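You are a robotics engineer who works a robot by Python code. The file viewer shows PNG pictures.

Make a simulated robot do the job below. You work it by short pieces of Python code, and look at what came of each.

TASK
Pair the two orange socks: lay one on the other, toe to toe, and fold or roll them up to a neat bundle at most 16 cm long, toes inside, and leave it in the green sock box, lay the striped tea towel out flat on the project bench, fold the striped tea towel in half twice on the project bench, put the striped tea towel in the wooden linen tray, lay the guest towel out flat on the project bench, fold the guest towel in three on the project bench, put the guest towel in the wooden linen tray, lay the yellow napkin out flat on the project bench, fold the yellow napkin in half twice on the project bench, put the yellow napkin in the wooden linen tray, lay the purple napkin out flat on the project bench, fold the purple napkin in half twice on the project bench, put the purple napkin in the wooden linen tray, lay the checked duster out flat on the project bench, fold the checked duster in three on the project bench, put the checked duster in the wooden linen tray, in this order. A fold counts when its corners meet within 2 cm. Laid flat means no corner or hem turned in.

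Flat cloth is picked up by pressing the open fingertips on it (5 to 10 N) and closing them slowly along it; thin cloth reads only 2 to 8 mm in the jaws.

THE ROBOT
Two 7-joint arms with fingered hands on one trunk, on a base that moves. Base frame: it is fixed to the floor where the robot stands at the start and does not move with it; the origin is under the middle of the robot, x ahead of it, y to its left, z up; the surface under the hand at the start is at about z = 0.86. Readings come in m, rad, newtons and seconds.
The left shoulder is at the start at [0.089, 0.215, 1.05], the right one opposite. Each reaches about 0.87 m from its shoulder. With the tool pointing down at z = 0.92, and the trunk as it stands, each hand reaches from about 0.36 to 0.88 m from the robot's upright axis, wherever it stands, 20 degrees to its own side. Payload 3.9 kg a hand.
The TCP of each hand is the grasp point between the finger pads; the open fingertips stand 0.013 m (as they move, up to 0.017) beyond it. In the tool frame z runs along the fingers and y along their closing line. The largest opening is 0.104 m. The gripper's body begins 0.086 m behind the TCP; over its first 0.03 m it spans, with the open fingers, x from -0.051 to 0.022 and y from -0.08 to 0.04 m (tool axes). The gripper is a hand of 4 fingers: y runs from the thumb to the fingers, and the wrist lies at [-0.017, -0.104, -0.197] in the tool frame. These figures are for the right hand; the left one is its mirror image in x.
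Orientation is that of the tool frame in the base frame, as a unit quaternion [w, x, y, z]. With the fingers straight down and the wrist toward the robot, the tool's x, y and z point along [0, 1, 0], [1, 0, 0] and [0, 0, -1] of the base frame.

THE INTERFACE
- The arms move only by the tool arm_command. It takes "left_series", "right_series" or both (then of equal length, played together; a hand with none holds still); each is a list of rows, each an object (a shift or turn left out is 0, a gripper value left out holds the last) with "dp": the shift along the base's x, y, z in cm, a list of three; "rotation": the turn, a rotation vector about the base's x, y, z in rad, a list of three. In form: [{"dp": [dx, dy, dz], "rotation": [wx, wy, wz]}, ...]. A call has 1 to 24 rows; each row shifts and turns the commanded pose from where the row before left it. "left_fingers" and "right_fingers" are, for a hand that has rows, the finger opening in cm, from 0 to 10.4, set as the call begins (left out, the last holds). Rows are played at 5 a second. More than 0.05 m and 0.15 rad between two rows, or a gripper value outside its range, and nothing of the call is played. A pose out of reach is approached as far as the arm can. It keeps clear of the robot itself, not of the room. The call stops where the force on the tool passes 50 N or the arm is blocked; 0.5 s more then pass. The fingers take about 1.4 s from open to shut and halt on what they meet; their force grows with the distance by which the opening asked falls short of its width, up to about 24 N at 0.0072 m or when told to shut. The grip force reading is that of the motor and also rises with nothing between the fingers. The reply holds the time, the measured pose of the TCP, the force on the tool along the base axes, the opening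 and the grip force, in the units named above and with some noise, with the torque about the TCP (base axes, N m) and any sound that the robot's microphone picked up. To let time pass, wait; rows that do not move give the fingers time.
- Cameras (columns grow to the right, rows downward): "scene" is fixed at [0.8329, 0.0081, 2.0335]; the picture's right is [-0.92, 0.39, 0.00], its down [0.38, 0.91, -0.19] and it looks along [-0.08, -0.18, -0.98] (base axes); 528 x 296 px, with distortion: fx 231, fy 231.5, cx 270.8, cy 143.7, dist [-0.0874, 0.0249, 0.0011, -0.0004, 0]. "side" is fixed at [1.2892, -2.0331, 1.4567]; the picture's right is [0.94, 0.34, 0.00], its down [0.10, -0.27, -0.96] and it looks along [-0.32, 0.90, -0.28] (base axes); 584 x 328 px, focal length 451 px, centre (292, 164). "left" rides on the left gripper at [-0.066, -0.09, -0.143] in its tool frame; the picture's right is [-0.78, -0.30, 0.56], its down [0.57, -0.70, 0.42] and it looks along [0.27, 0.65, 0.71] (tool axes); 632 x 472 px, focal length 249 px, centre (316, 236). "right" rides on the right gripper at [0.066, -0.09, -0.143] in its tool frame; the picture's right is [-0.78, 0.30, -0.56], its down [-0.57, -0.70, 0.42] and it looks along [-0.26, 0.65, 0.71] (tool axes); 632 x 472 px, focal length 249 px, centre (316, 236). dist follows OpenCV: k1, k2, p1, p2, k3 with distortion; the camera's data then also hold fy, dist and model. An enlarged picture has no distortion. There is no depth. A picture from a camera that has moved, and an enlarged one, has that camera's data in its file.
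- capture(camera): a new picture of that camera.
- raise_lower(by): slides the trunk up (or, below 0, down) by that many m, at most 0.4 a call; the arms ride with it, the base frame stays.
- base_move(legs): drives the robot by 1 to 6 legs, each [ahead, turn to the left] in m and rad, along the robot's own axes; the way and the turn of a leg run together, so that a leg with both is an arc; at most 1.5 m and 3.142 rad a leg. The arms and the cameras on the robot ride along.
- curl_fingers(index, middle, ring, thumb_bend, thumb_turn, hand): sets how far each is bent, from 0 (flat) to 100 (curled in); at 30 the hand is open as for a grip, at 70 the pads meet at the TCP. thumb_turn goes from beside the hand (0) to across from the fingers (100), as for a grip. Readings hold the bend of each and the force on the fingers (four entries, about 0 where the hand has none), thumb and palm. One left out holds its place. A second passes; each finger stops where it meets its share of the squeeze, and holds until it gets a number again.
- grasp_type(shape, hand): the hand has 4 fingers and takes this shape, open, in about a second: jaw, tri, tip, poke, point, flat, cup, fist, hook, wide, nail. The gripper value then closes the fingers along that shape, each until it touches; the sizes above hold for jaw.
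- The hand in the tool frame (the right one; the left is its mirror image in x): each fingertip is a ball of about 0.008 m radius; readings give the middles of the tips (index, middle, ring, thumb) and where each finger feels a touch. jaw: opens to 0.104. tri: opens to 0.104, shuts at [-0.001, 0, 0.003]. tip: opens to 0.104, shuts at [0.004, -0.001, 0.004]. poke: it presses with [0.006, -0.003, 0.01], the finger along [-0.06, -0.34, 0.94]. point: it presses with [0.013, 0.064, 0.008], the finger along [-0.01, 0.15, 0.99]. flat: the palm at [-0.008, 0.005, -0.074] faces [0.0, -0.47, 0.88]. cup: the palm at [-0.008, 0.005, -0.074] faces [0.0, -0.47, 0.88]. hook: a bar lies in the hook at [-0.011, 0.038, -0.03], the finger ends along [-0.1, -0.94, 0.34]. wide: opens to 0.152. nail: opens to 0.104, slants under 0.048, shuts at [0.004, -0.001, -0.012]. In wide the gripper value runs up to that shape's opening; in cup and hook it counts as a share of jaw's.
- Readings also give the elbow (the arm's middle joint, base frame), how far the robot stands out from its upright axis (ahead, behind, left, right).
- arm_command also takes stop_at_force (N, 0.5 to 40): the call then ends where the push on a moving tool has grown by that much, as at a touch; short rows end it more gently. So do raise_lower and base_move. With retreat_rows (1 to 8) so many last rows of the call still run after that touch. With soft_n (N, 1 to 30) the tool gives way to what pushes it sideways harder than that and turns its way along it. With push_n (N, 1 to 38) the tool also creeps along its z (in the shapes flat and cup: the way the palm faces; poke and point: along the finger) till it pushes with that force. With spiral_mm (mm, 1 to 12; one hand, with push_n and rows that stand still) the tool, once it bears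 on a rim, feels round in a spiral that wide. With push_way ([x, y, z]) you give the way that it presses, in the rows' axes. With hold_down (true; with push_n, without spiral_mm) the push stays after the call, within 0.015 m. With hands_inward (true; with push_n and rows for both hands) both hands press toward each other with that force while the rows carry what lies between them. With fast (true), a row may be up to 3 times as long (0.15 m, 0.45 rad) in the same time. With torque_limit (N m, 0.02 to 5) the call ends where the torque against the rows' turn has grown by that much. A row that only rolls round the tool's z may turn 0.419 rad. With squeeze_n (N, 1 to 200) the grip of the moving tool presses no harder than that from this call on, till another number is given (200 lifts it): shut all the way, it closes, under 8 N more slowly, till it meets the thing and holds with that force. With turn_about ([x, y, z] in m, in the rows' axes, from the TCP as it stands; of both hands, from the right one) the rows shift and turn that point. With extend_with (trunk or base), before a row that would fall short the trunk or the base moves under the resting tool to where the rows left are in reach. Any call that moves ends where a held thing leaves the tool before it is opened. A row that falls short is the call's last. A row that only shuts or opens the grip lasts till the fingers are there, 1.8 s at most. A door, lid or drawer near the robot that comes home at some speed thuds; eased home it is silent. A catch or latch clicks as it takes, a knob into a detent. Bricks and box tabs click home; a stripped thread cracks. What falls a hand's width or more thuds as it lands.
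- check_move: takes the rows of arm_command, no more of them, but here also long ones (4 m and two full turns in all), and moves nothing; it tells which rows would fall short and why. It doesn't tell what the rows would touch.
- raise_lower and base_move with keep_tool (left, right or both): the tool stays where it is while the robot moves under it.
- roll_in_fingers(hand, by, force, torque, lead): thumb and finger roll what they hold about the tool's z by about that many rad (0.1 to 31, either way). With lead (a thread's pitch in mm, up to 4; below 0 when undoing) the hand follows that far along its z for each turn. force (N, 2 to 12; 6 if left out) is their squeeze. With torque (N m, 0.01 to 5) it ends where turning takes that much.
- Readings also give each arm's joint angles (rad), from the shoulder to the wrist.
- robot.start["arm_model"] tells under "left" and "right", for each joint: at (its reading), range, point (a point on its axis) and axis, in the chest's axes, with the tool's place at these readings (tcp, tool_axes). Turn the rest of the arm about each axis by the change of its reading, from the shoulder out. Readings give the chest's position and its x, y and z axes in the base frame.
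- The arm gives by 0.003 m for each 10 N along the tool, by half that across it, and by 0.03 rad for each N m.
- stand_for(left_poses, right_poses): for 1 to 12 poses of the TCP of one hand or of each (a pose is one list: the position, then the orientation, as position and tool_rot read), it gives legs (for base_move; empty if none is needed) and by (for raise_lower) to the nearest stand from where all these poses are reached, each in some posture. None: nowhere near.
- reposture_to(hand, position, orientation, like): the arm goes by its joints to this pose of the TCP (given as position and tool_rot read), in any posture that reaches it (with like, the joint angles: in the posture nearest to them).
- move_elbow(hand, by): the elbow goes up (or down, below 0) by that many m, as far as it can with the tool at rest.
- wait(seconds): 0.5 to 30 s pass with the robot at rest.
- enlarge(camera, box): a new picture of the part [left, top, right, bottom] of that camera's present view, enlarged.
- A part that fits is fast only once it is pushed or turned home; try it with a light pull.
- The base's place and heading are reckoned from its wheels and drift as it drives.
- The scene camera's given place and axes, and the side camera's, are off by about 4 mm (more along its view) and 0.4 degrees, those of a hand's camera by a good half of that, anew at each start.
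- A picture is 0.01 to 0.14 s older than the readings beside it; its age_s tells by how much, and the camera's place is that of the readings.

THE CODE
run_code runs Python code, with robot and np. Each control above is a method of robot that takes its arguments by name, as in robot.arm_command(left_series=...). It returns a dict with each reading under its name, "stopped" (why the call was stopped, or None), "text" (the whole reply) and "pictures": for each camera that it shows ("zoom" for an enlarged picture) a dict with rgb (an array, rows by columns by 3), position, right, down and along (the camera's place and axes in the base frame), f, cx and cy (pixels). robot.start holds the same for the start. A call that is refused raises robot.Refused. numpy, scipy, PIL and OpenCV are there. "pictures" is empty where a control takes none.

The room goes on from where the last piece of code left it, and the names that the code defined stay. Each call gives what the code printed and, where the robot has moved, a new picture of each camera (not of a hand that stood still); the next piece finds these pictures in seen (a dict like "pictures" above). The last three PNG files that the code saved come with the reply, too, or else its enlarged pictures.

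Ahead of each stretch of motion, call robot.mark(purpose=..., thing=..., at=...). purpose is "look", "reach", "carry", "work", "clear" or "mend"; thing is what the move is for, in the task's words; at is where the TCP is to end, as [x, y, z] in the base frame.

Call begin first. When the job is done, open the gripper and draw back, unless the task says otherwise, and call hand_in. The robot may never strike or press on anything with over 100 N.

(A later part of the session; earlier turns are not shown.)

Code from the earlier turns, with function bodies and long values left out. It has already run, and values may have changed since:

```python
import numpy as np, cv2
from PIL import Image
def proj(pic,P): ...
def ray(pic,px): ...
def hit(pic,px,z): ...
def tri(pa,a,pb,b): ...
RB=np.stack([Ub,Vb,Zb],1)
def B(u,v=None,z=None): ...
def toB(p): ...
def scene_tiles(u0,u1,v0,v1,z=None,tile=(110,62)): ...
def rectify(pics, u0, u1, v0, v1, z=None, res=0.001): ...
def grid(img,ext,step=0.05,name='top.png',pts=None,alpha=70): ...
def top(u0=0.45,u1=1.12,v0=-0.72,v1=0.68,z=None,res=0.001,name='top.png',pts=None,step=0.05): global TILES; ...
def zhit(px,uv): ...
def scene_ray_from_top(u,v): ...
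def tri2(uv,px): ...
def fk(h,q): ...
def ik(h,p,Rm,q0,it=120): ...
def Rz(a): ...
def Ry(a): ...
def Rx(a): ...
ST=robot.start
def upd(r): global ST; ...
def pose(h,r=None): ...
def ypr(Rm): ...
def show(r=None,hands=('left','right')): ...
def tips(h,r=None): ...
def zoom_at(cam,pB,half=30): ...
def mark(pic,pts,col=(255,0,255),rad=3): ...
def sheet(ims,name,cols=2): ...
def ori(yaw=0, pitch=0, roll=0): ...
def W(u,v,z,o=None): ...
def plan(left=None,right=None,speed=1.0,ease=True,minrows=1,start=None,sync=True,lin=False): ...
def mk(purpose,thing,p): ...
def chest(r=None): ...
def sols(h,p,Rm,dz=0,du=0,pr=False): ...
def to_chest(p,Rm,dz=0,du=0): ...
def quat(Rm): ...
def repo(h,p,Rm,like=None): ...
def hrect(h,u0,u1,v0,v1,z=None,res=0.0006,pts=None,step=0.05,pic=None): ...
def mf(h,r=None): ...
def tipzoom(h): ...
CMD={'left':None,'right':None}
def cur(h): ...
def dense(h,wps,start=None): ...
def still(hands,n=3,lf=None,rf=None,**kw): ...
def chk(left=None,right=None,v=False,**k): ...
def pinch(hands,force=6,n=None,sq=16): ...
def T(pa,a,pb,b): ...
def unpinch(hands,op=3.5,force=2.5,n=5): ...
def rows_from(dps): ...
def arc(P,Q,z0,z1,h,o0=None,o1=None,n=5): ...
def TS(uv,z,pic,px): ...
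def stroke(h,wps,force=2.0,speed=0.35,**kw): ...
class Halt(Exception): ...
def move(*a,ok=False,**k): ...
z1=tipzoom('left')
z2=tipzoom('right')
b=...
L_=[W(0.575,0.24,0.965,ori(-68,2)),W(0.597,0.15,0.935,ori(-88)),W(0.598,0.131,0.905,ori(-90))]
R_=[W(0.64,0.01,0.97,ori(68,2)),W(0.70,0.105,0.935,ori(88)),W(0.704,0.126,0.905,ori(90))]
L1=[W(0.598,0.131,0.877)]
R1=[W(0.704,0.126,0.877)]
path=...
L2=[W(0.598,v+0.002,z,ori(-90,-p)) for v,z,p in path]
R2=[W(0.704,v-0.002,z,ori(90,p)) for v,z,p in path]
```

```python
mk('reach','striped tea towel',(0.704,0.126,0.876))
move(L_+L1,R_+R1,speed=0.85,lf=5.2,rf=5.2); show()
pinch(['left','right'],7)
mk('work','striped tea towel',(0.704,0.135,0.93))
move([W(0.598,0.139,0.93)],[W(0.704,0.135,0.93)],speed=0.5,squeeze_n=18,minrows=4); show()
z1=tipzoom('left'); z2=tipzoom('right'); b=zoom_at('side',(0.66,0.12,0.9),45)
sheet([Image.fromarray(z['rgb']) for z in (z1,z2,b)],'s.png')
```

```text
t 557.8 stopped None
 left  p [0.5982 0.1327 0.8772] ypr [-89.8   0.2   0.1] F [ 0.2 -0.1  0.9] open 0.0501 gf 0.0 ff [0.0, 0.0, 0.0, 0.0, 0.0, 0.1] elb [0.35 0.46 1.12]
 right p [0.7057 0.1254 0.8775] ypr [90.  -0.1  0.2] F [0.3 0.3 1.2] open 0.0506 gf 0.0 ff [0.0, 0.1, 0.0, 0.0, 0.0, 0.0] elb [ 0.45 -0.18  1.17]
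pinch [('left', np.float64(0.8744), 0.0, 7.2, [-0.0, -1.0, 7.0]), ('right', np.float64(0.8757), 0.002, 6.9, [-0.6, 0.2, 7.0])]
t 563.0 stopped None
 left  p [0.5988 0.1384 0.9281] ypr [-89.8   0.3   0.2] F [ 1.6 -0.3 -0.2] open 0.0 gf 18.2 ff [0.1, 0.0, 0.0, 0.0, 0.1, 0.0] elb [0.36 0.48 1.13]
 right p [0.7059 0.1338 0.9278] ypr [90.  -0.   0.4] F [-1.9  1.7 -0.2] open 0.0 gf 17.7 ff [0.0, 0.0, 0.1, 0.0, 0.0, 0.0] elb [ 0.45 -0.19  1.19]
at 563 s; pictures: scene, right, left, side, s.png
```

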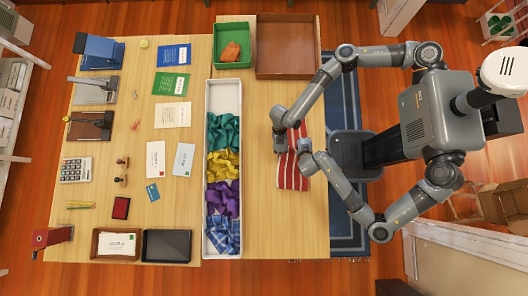

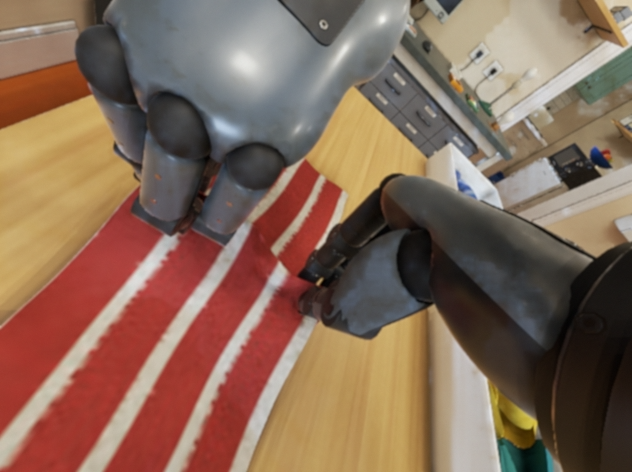

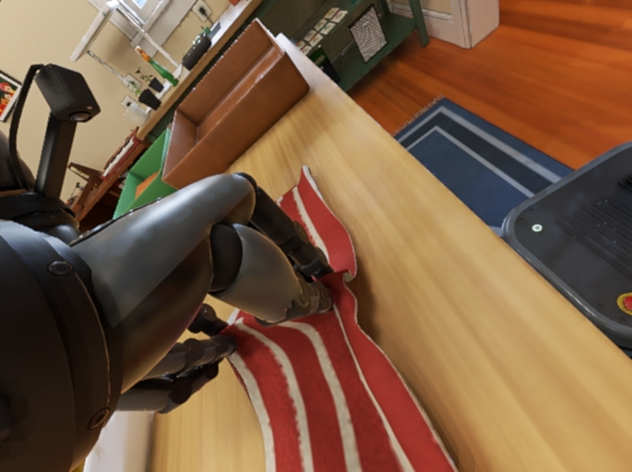

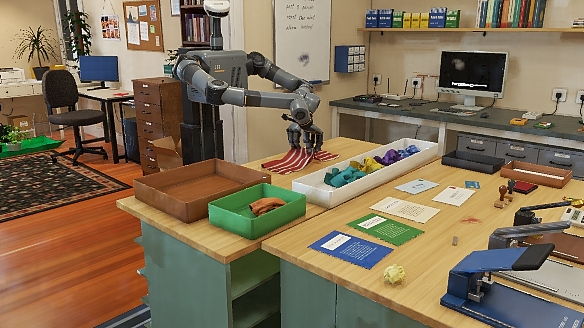

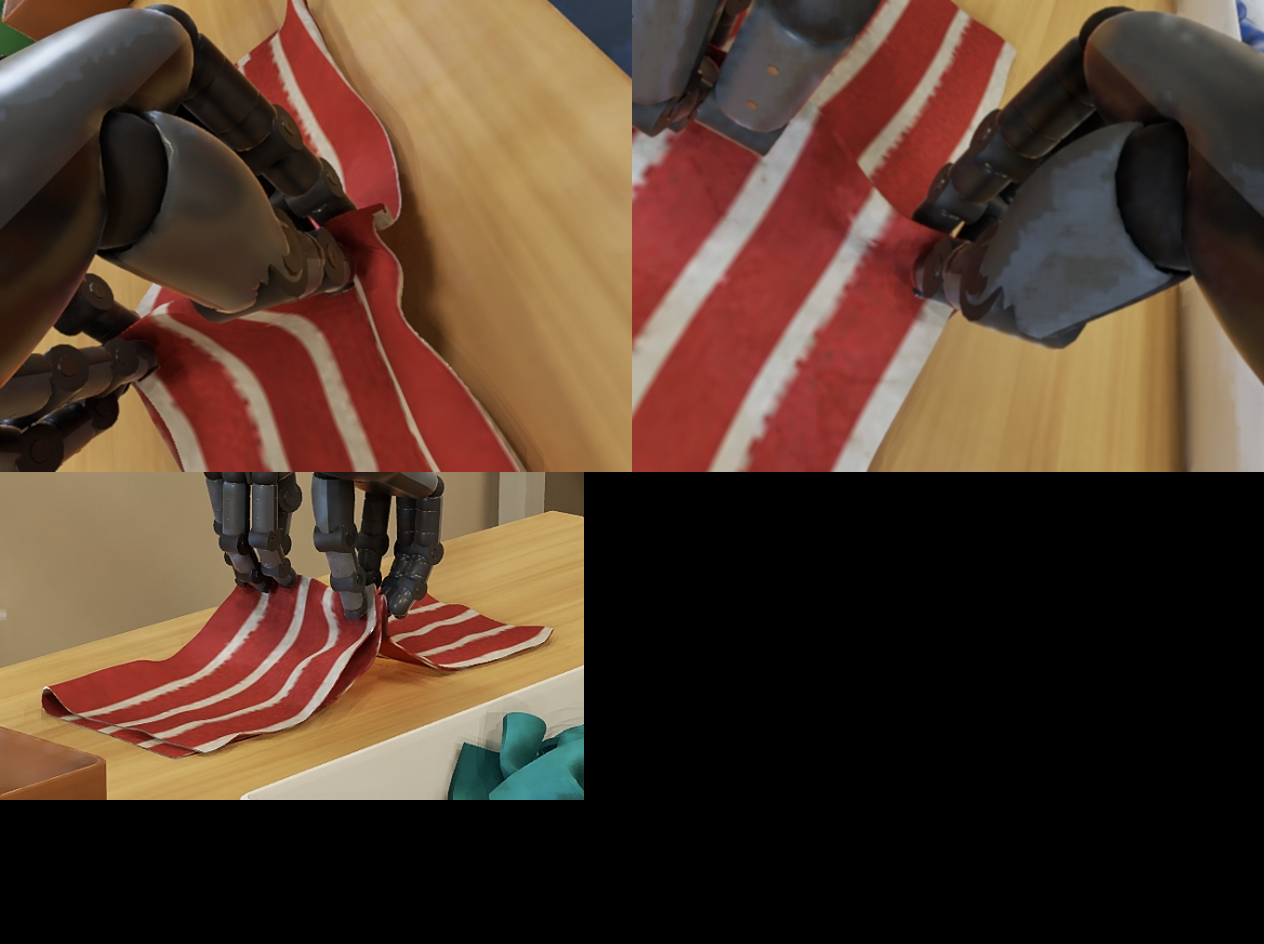

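```python
path=[(0.16,0.99,0),(0.21,1.08,0),(0.26,1.125,0)]
L2=[W(0.599,v+0.002,z,ori(-90,-p)) for v,z,p in path]; R2=[W(0.703,v-0.002,z,ori(90,p)) for v,z,p in path]
mk('work','striped tea towel',R2[-1][0])
move(L2,R2,speed=0.55,hold=3); show()
b=zoom_at('side',(0.66,0.26,1.0),45); b2=zoom_at('side',(0.66,0.26,0.91),22)
c=zoom_at('left',(0.65,0.26,0.92),80); d=zoom_at('right',(0.65,0.26,0.92),80)
sheet([Image.fromarray(z['rgb']) for z in (b,b2,c,d)],'s.png')
```

```text
OFF right [ 0.0033  0.0003 -0.0041] 
t 565.9 stopped None
 left  p [0.5996 0.2639 1.1244] ypr [-90.3  -0.4  -0.2] F [ 2.1 -0.2  0.2] open 0.0 gf 17.3 ff [0.0, 0.0, 0.1, 0.1, 0.0, 0.1] elb [0.32 0.54 1.23]
 right p [0.7063 0.2583 1.1209] ypr [89.8  0.   0.1] F [-1.1  0.1  0.1] open 0.0 gf 18.2 ff [0.0, 0.0, 0.0, 0.0, 0.0, 0.0] elb [ 0.47 -0.09  1.29]
at 567 s; pictures: scene, right, left, side, s.png
```

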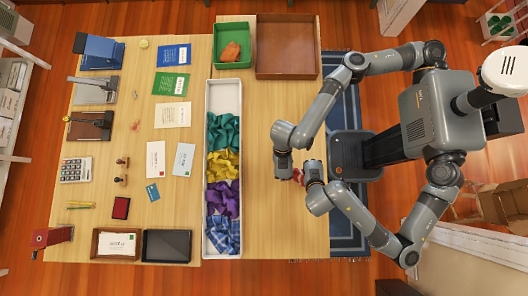

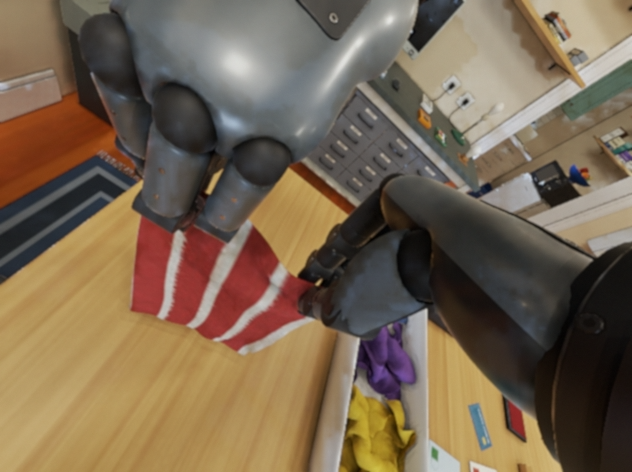

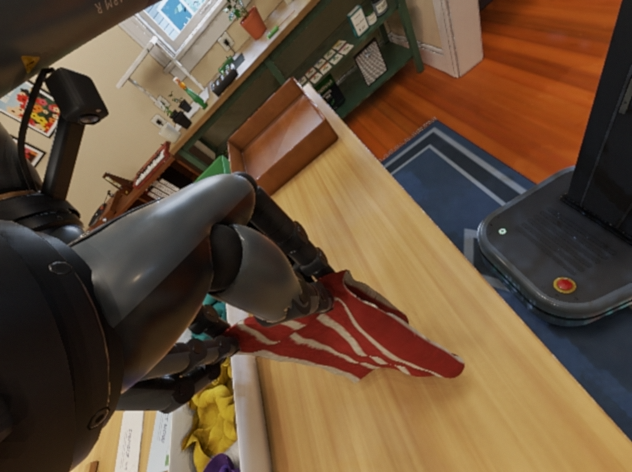

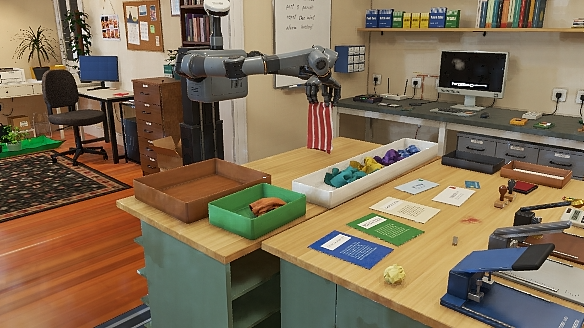

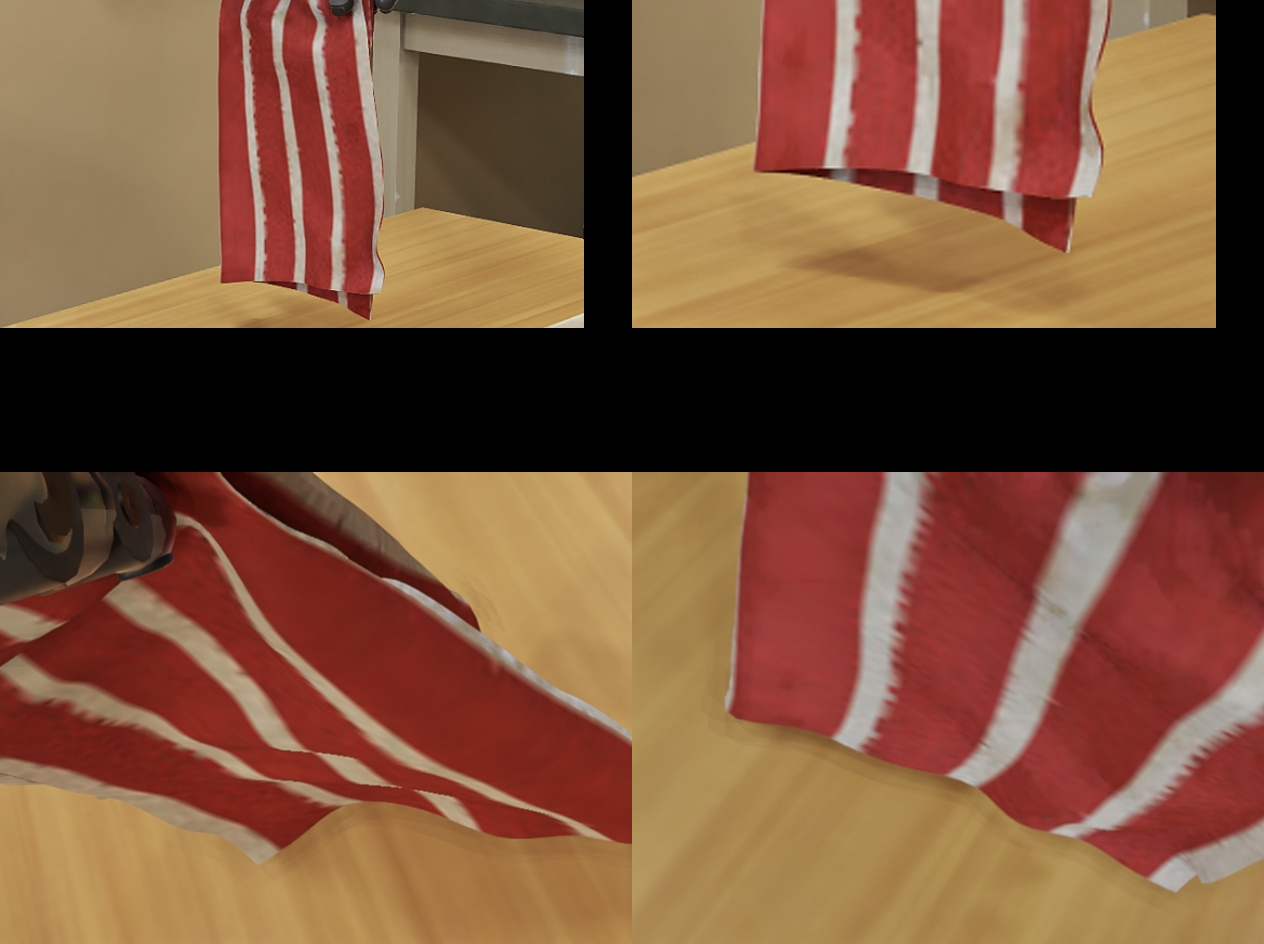

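```python
b=zoom_at('side',(0.72,0.26,1.10),14); b2=zoom_at('side',(0.72,0.26,0.92),14); b3=zoom_at('side',(0.72,0.26,1.01),14)
a=zoom_at('scene',(0.66,0.26,0.95),16)
sheet([Image.fromarray(z['rgb']) for z in (b,b3,b2,a)],'s.png')
bb=zoom_at('side',(0.66,0.26,0.91),22)
print('outer R',T(bb,(461,196),d,(543,418))); print('inner R', TS((0.73,0.26),0.88,bb,(436,252)))
print('outer L',T(c,(258,390),d,(570,410)))
print('crease R',T(bb,(124,170),d,(98,240)))
```

```text
outer R (array([0.741, 0.245, 0.92 ]), np.float64(0.0016))
inner R (array([0.727, 0.258, 0.894]), 0.0083)
outer L (array([0.769, 0.273, 0.793]), np.float64(0.0375))
crease R (array([0.598, 0.234, 0.907]), np.float64(0.0026))
at 568 s; pictures: s.png
```

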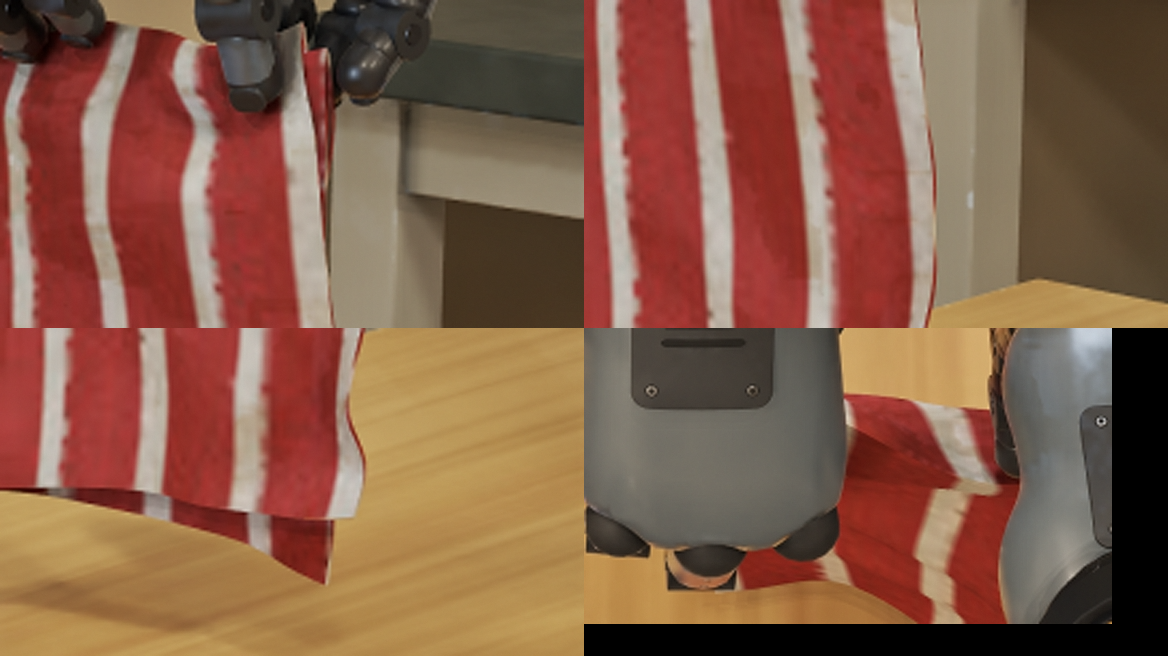

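```python
a=zoom_at('scene',(0.67,0.28,0.91),18); c=zoom_at('left',(0.68,0.28,0.91),70)
sheet([Image.fromarray(z['rgb']) for z in (a,c)],'s.png')
```

```text
at 568 s; pictures: s.png
```

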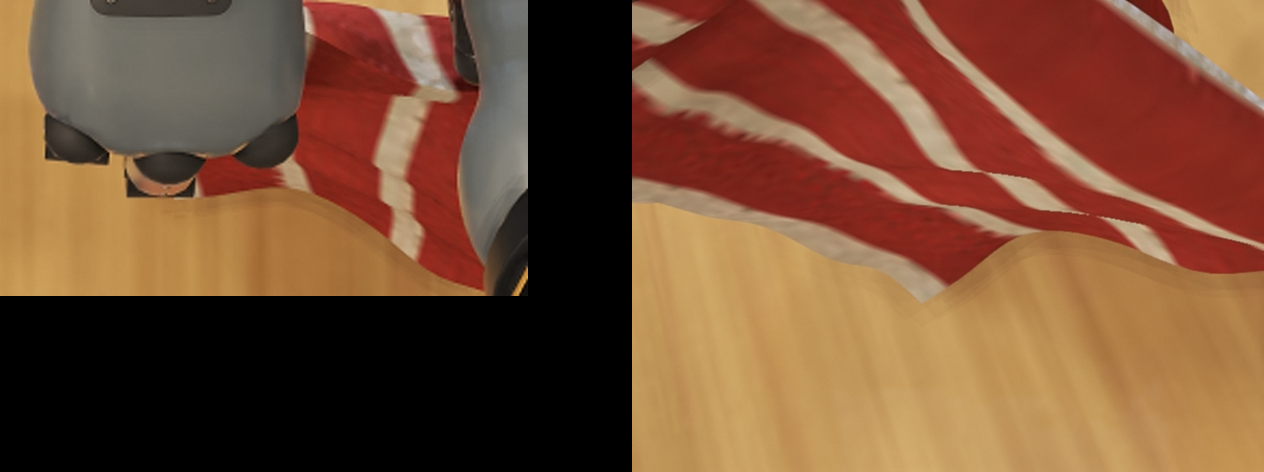

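```python
print(T(a,(299,191),c,(400,234)),T(a,(408,259),c,(530,265)))
for U_ in (0.72,0.73,0.74):
    d_=toB(ray(c,(293,301))); p0=toB(c['position']); t=(U_-p0[0])/d_[0]; print(np.round(p0+t*d_,3))
```

```text
(array([0.659, 0.288, 0.901]), np.float64(0.0023)) (array([0.625, 0.311, 0.913]), np.float64(0.0022))
[0.72  0.282 0.856]
[0.73  0.278 0.834]
[0.74  0.274 0.812]
at 568 s; pictures: none, as the robot has not moved
```

```python
path=[(0.0,0.12,1.125,0),(-0.015,-0.04,1.125,0),(-0.02,-0.075,1.118,2),(-0.022,-0.05,1.09,6),(-0.022,0.02,1.03,12),(-0.022,0.09,0.968,18),(-0.022,0.15,0.912,24),(-0.022,0.18,0.886,25)]
L2=[W(0.599+du,v+0.002,z,ori(-90,p)) for du,v,z,p in path]; R2=[W(0.704+du,v-0.002,z,ori(90,-p)) for du,v,z,p in path]
if chk(L2,R2):
    mk('work','striped tea towel',R2[-1][0])
    move(L2[:3],R2[:3],speed=0.7)
    move(L2[3:],R2[3:],speed=0.5,hold=1); show()
    img,ext=top(0.45,0.95,-0.2,0.5,res=0.0007)
    b=zoom_at('side',(0.64,0.05,0.88),35); d=robot.capture(camera='right')['pictures']['right']
    sheet([Image.fromarray(z['rgb']) for z in (b,d)],'s.png')
```

```text
t 574.5 stopped None
 left  p [0.5758 0.1814 0.8859] ypr [-89.5 -24.8  -0.3] F [ 0.4 -0.5  0.5] open 0.0 gf 18.2 ff [0.0, 0.1, 0.1, 0.0, 0.1, 0.0] elb [0.28 0.5  1.1 ]
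 right p [0.6784 0.178  0.885 ] ypr [90.  25.1  0.4] F [-0.5  0.3  1. ] open 0.0 gf 18.1 ff [0.0, 0.0, 0.0, 0.0, 0.1, 0.1] elb [ 0.45 -0.07  1.19]
at 575 s; pictures: scene, right, left, side, top.png, s.png
```

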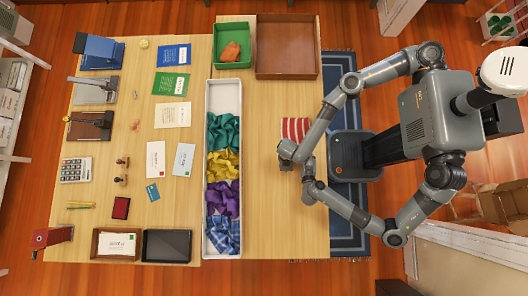

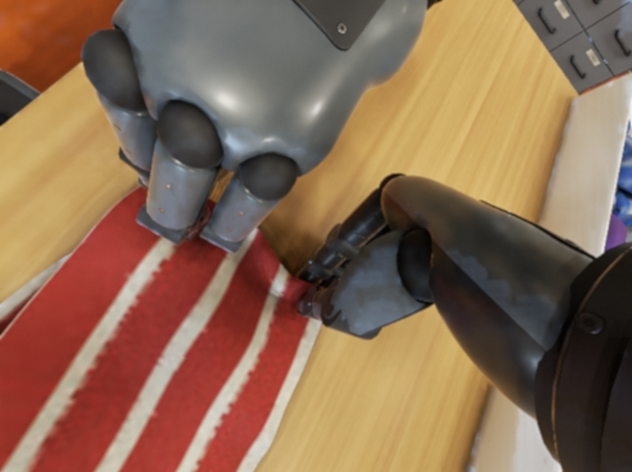

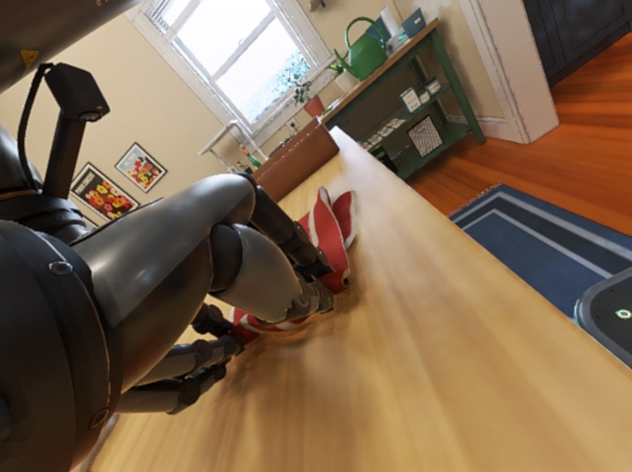

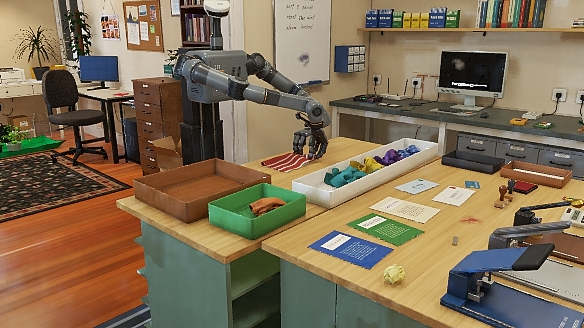

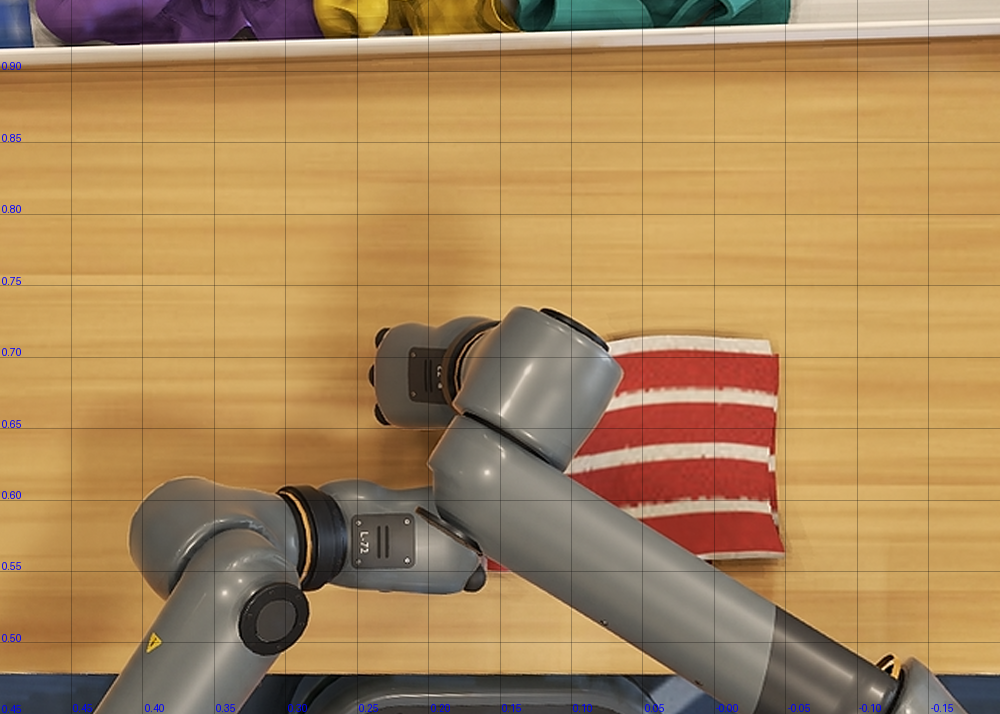

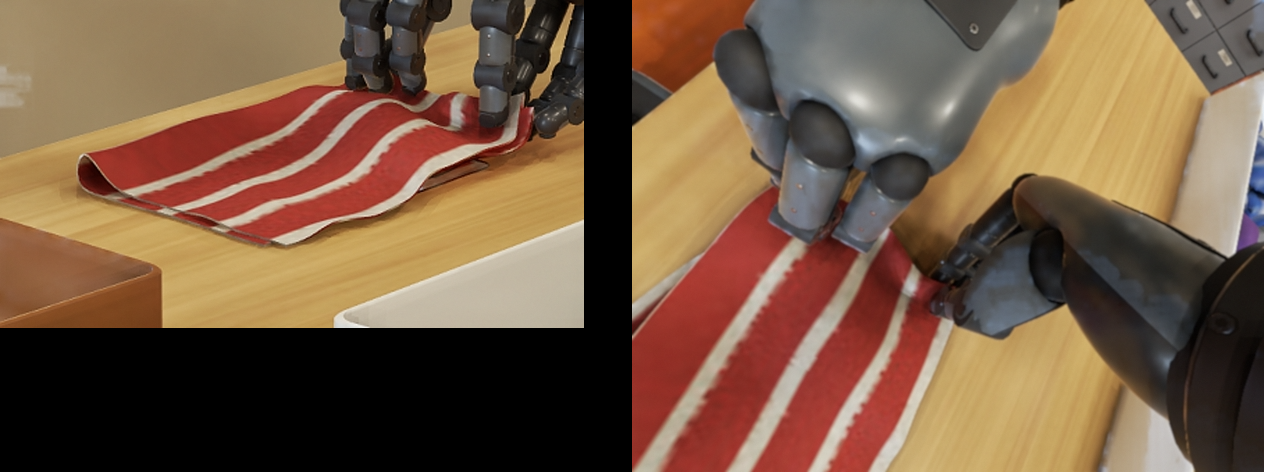

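```python
c0=zoom_at('left',(0.55,0.02,0.87),60)
L_=[W(0.576,0.188,0.888),W(0.574,0.215,0.90,ori(-90,22)),W(0.57,0.26,0.93,ori(-85,14)),W(0.57,0.30,0.95,ori(-75,8))]
R_=[W(0.679,0.184,0.888),W(0.681,0.205,0.902,ori(90,-22)),W(0.70,0.17,0.96,ori(80,-10)),W(0.70,-0.12,0.97,ori(60,0))]
if chk(L_,R_):
    mk('clear','striped tea towel',R_[-1][0])
    still(['left','right'],2,lf=1.8,rf=1.8)
    move(L_,R_,speed=0.8,hold=2); show()
    img,ext=top(0.47,0.82,-0.15,0.3,res=0.0005)
    b=zoom_at('side',(0.64,0.07,0.88),32); c=zoom_at('left',(0.60,0.07,0.87),110); d=zoom_at('right',(0.64,0.0,0.87),120)
    sheet([Image.fromarray(z['rgb']) for z in (c0,b,c,d)],'s.png')
```

```text
t 579.5 stopped None
 left  p [0.569  0.299  0.9516] ypr [-74.8  -8.    0.1] F [ 0.2 -0.1  0.4] open 0.0184 gf 0.0 ff [0.1, 0.0, 0.1, 0.0, 0.1, 0.1] elb [0.24 0.57 1.19]
 right p [ 0.7012 -0.1187  0.9697] ypr [59.9 -0.1  0.1] F [ 0.1 -0.2 -0.3] open 0.0182 gf 0.1 ff [0.0, 0.0, 0.0, 0.1, 0.1, 0.0] elb [ 0.35 -0.38  1.23]
at 580 s; pictures: scene, right, left, side, top.png, s.png
```

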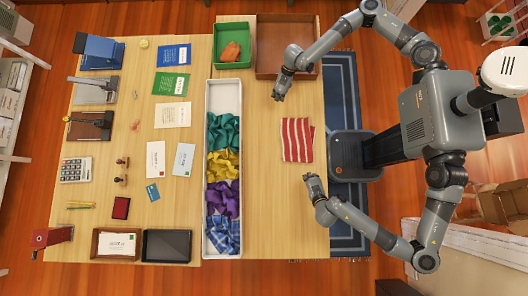

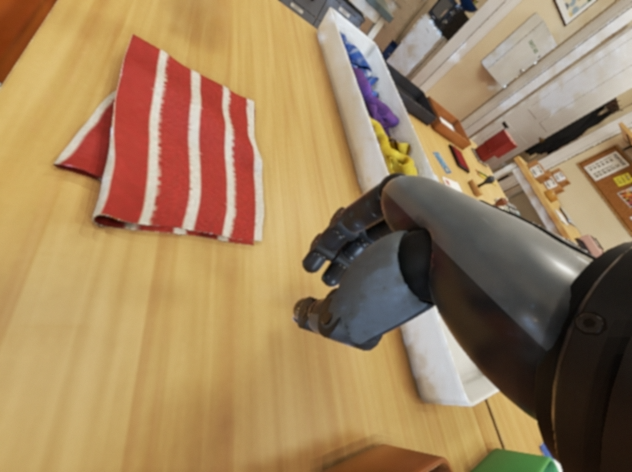

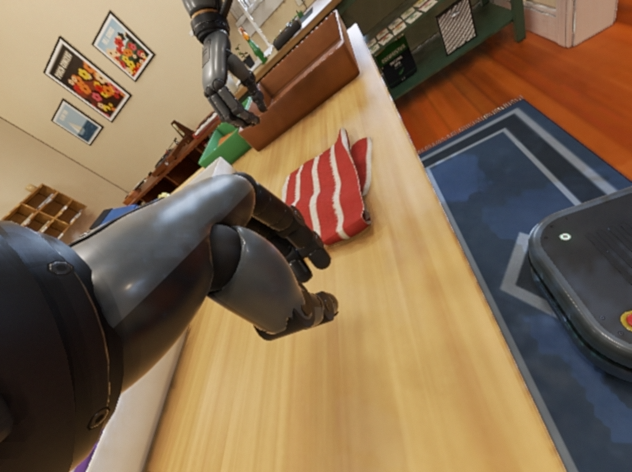

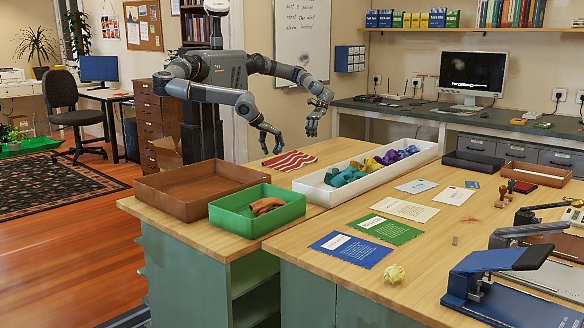

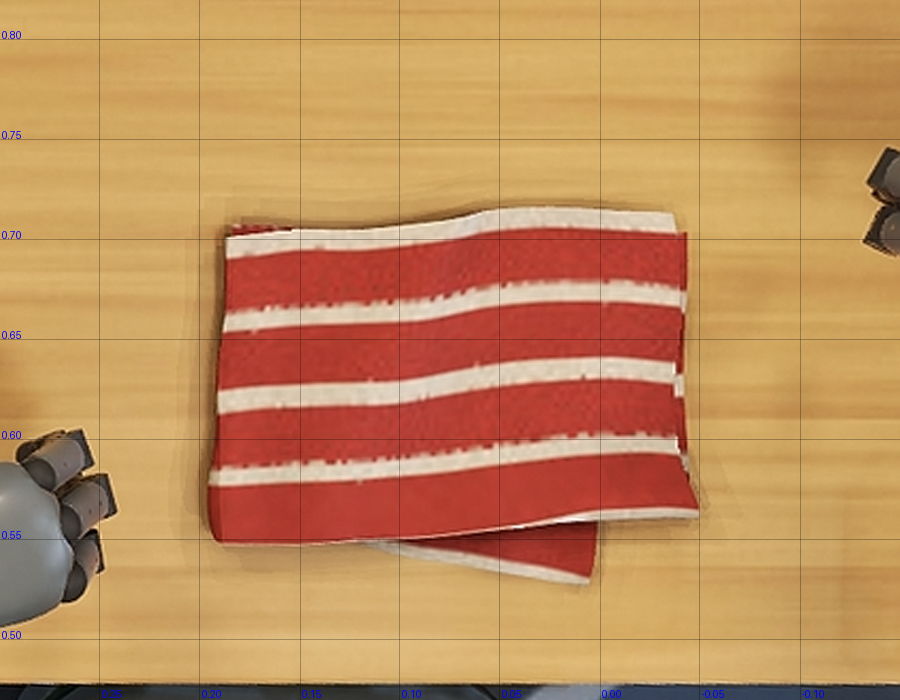

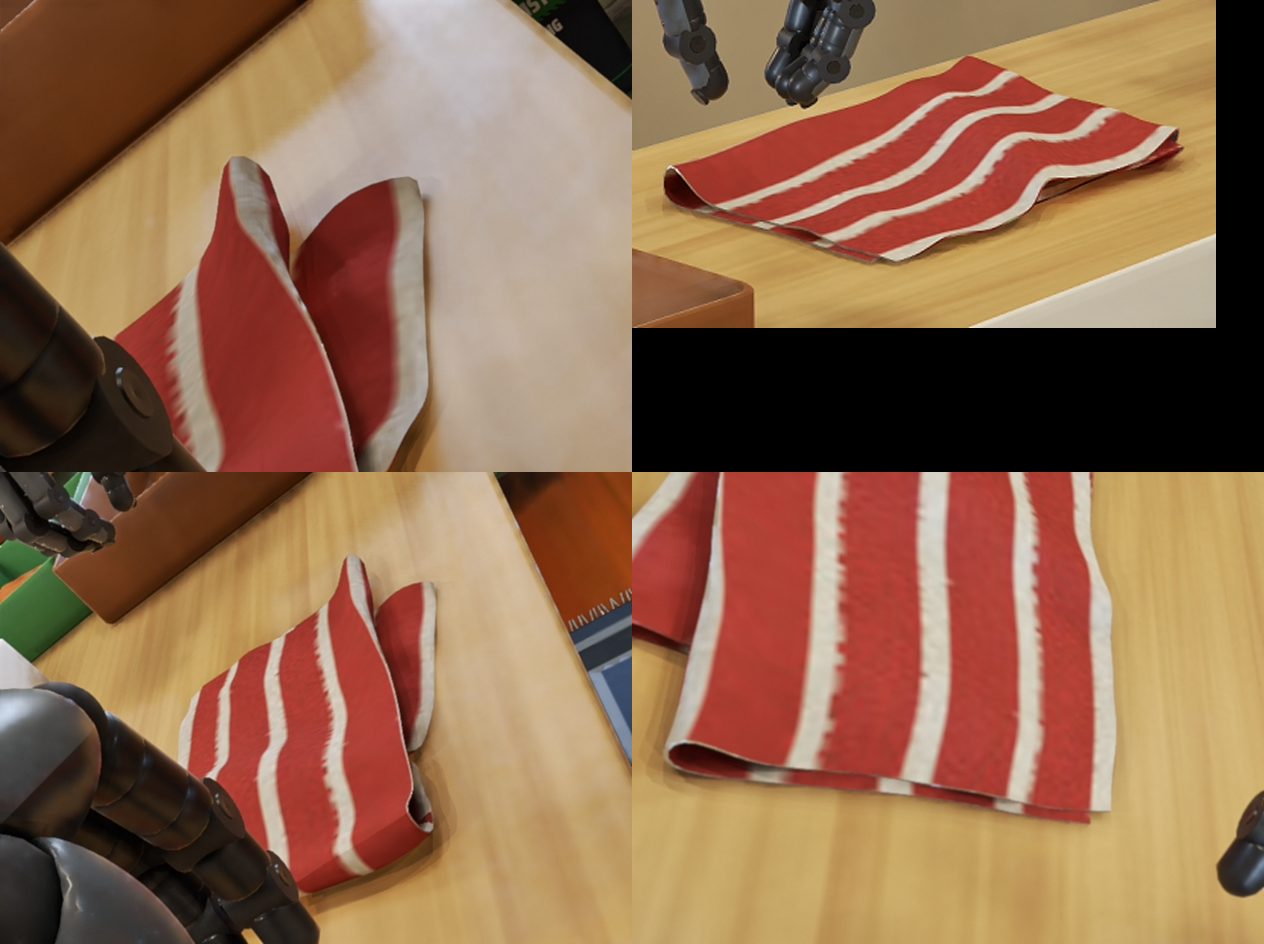

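```python
DOWN=[0,0,-1]
L_=[W(0.585,0.22,0.93,ori(-88,0)),W(0.59,0.197,0.905,ori(-90)),W(0.59,0.196,0.884)]
R_=[W(0.62,-0.04,0.955,ori(28,14)),W(0.577,0.018,0.925,ori(3,24)),W(0.574,0.021,0.893,ori(0,25))]
R2=[W(0.580,-0.036,0.889)]
if chk(L_+[L_[-1]],R_+R2):
    mk('mend','striped tea towel',(0.58,-0.036,0.889))
    move(L_,R_,speed=0.8,rf=6.0)
    still(['left'],5,push_n=6,hold_down=True)
    still(['right'],4,push_n=4,push_way=DOWN); show(); print(tips('right')[3])
    z1=robot.capture(camera='right')['pictures']['right']
    z=pose('right')[0][2]
    stroke('right',[W(0.580,-0.036,z)],force=4,speed=0.2,push_way=DOWN); show()
    img,ext=top(0.47,0.82,-0.15,0.3,res=0.0005)
    b=zoom_at('side',(0.64,0.07,0.88),32); c=zoom_at('left',(0.55,0.07,0.87),110)
    sheet([Image.fromarray(z['rgb']) for z in (z1,b,c)],'s.png')
```

```text
t 585.0 stopped None
 left  p [0.5901 0.1965 0.8776] ypr [-90.   -0.1   0.1] F [0.2 0.3 5. ] open 0.0182 gf 0.0 ff [0.0, 0.0, 0.0, 0.0, 0.0, 0.0] elb [0.32 0.5  1.13]
 right p [0.5723 0.0201 0.8903] ypr [ -0.1 -24.6   0.1] F [0.2 1.1 3.7] open 0.0585 gf 0.0 ff [0.2, 0.0, 0.1, 0.0, 0.0, 0.0] elb [ 0.23 -0.3   1.03]
[0.53864598 0.02080584 0.87148615]
t 586.9 stopped None
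 left  p [0.5901 0.1962 0.8765] ypr [-90.1  -0.1   0. ] F [ 0.1 -0.8  6.5] open 0.0199 gf 0.0 ff [0.1, 0.1, 0.0, 0.1, 0.0, 0.0] elb [0.32 0.5  1.13]
 right p [ 0.5811 -0.0348  0.891 ] ypr [ -0.2 -24.8   0.2] F [-0.3  1.4  2.4] open 0.0596 gf 0.1 ff [0.1, 0.0, 0.0, 0.0, 0.1, 0.0] elb [ 0.21 -0.34  1.05]
at 587 s; pictures: scene, right, left, side, top.png, s.png
```

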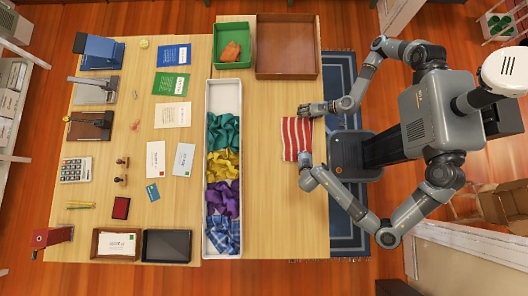

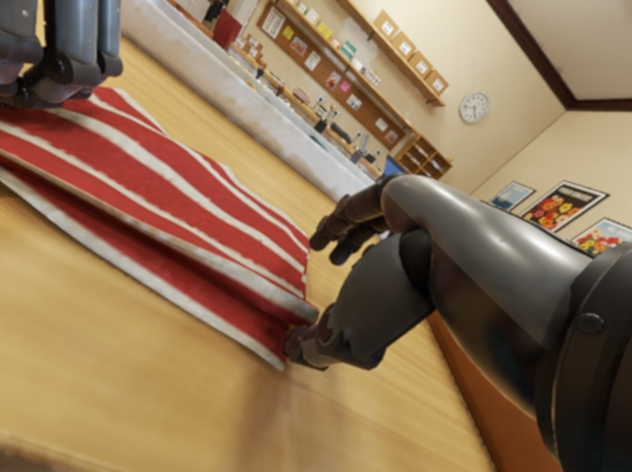

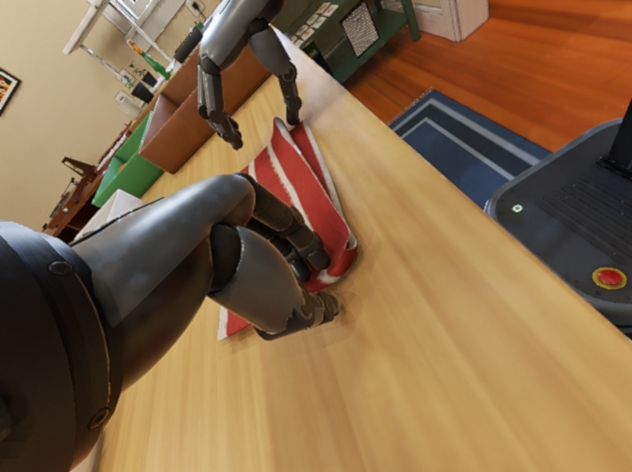

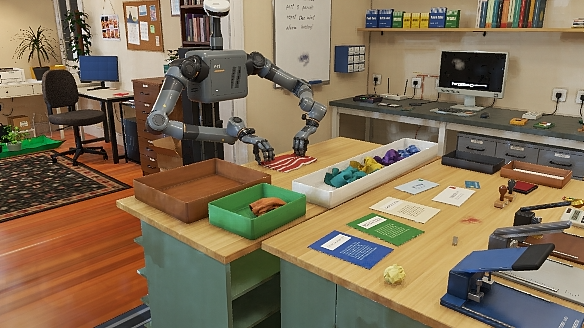

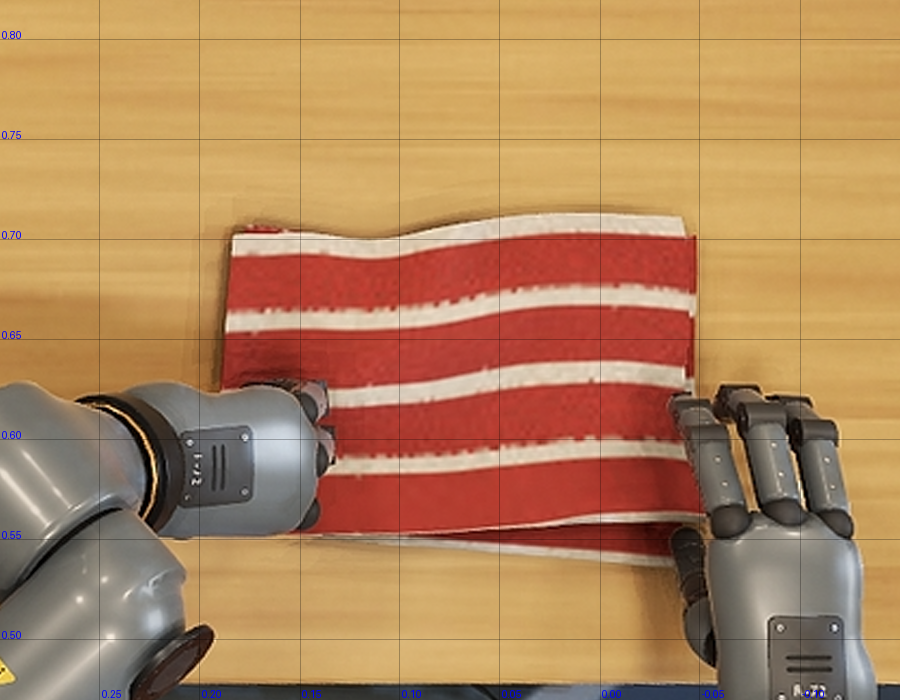

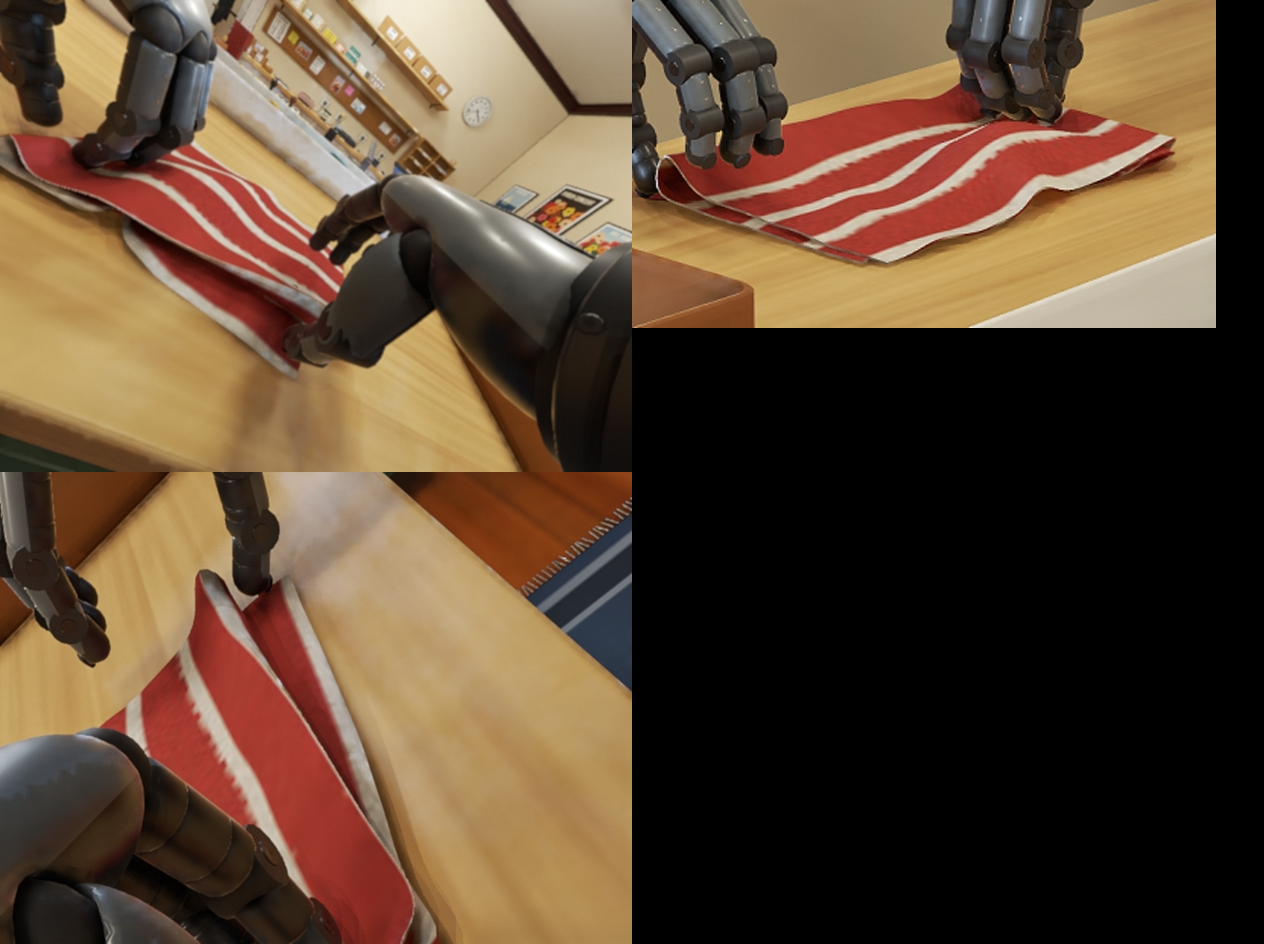

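```python
b=zoom_at('side',(0.66,-0.04,0.87),14); b2=zoom_at('side',(0.70,0.06,0.87),18); b3=zoom_at('side',(0.57,-0.04,0.87),12)
a=zoom_at('scene',(0.67,-0.02,0.87),16)
sheet([Image.fromarray(z['rgb']) for z in (b,b2,b3,a)],'s.png')
```

```text
at 587 s; pictures: s.png
```

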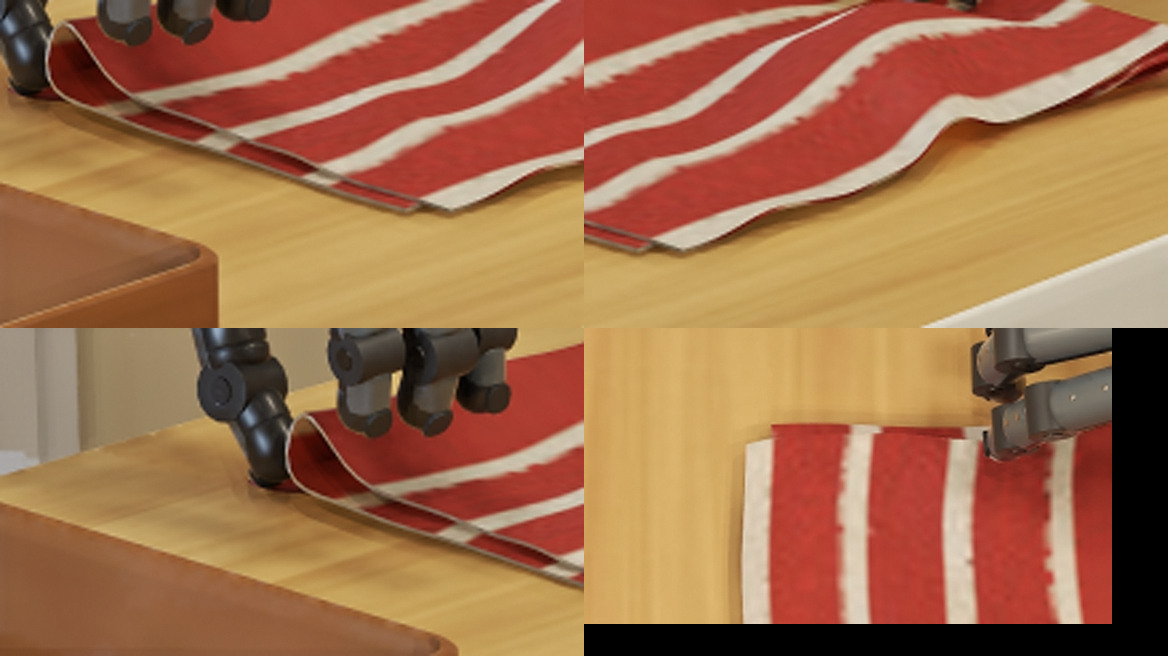

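```python
def flick(h,yaw,force=6,close=None,sq=10):
    # fingers stay put on the stack, the thumb sweeps the crease up against them
    op=ST[h+'_opening']; d=(op-0.008)/2 if close is None else close
    y=np.array([np.cos(np.radians(yaw)),np.sin(np.radians(yaw)),0]); n=max(2,int(round(2*d/0.0148)))
    rows=[{'dp':(100*RB@(y*d/n)).round(3).tolist()}]*n+[{'dp':[0,0,0]}]*3
    r=upd(robot.arm_command(**{h+'_series':rows,h+'_fingers':0},push_n=force,push_way=DOWN,squeeze_n=sq)); CMD[h]=None
    print('flick',r['stopped'],np.round(pose(h)[0],4),r[h+'_opening'],r[h+'_gripper_force'],mf(h))
L_=[W(0.595,0.195,0.905,ori(-90,3)),W(0.622,0.181,0.905,ori(-90,8)),W(0.625,0.179,0.88,ori(-90,8))]
R_=[W(0.57,-0.04,0.92,ori(0,22)),W(0.58,-0.12,0.965,ori(15,12)),W(0.62,-0.19,0.98,ori(30,5))]
if chk(L_,R_):
    mk('mend','striped tea towel',(0.625,0.179,0.877))
    move(L_,R_,speed=0.7,lf=3.8,rf=3.8)
    still(['left'],3,push_n=6,push_way=DOWN); show(hands=('left',)); print(tips('left'))
    z0=tipzoom('left')
    flick('left',-90)
    z1=tipzoom('left'); b1=zoom_at('side',(0.63,0.16,0.88),22)
    move([W(0.63,0.165,0.92,ori(-90,4))],None,speed=0.5,squeeze_n=20,minrows=4); show(hands=('left',))
    b2=zoom_at('side',(0.63,0.10,0.89),32)
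    sheet([Image.fromarray(z['rgb']) for z in (z0,z1,b1,b2)],'s.png')
```

```text
t 590.2 stopped None
 left  p [0.6243 0.1785 0.8757] ypr [-90.   -7.5  -0.1] F [0.4 1.  5.3] open 0.038 gf 0.1 ff [0.0, 0.0, 0.0, 0.0, 5.2, 0.0] elb [0.34 0.48 1.12]
[[0.61531647 0.15132666 0.87517202]
 [0.63511906 0.15137208 0.87633184]
 [0.65572634 0.15169159 0.8795719 ]
 [0.62543704 0.2046171  0.86933138]]
flick None [0.6245 0.1647 0.8764] 0.0034 0.1 [-0.3  1.9  5.7]
t 593.5 stopped None
 left  p [0.6296 0.1646 0.9195] ypr [-89.6  -4.2   0. ] F [-0.3 -0.2  0.5] open 0.0 gf 19.7 ff [0.0, 0.1, 0.0, 0.0, 0.1, 0.0] elb [0.35 0.48 1.13]
at 594 s; pictures: scene, right, left, side, s.png
```

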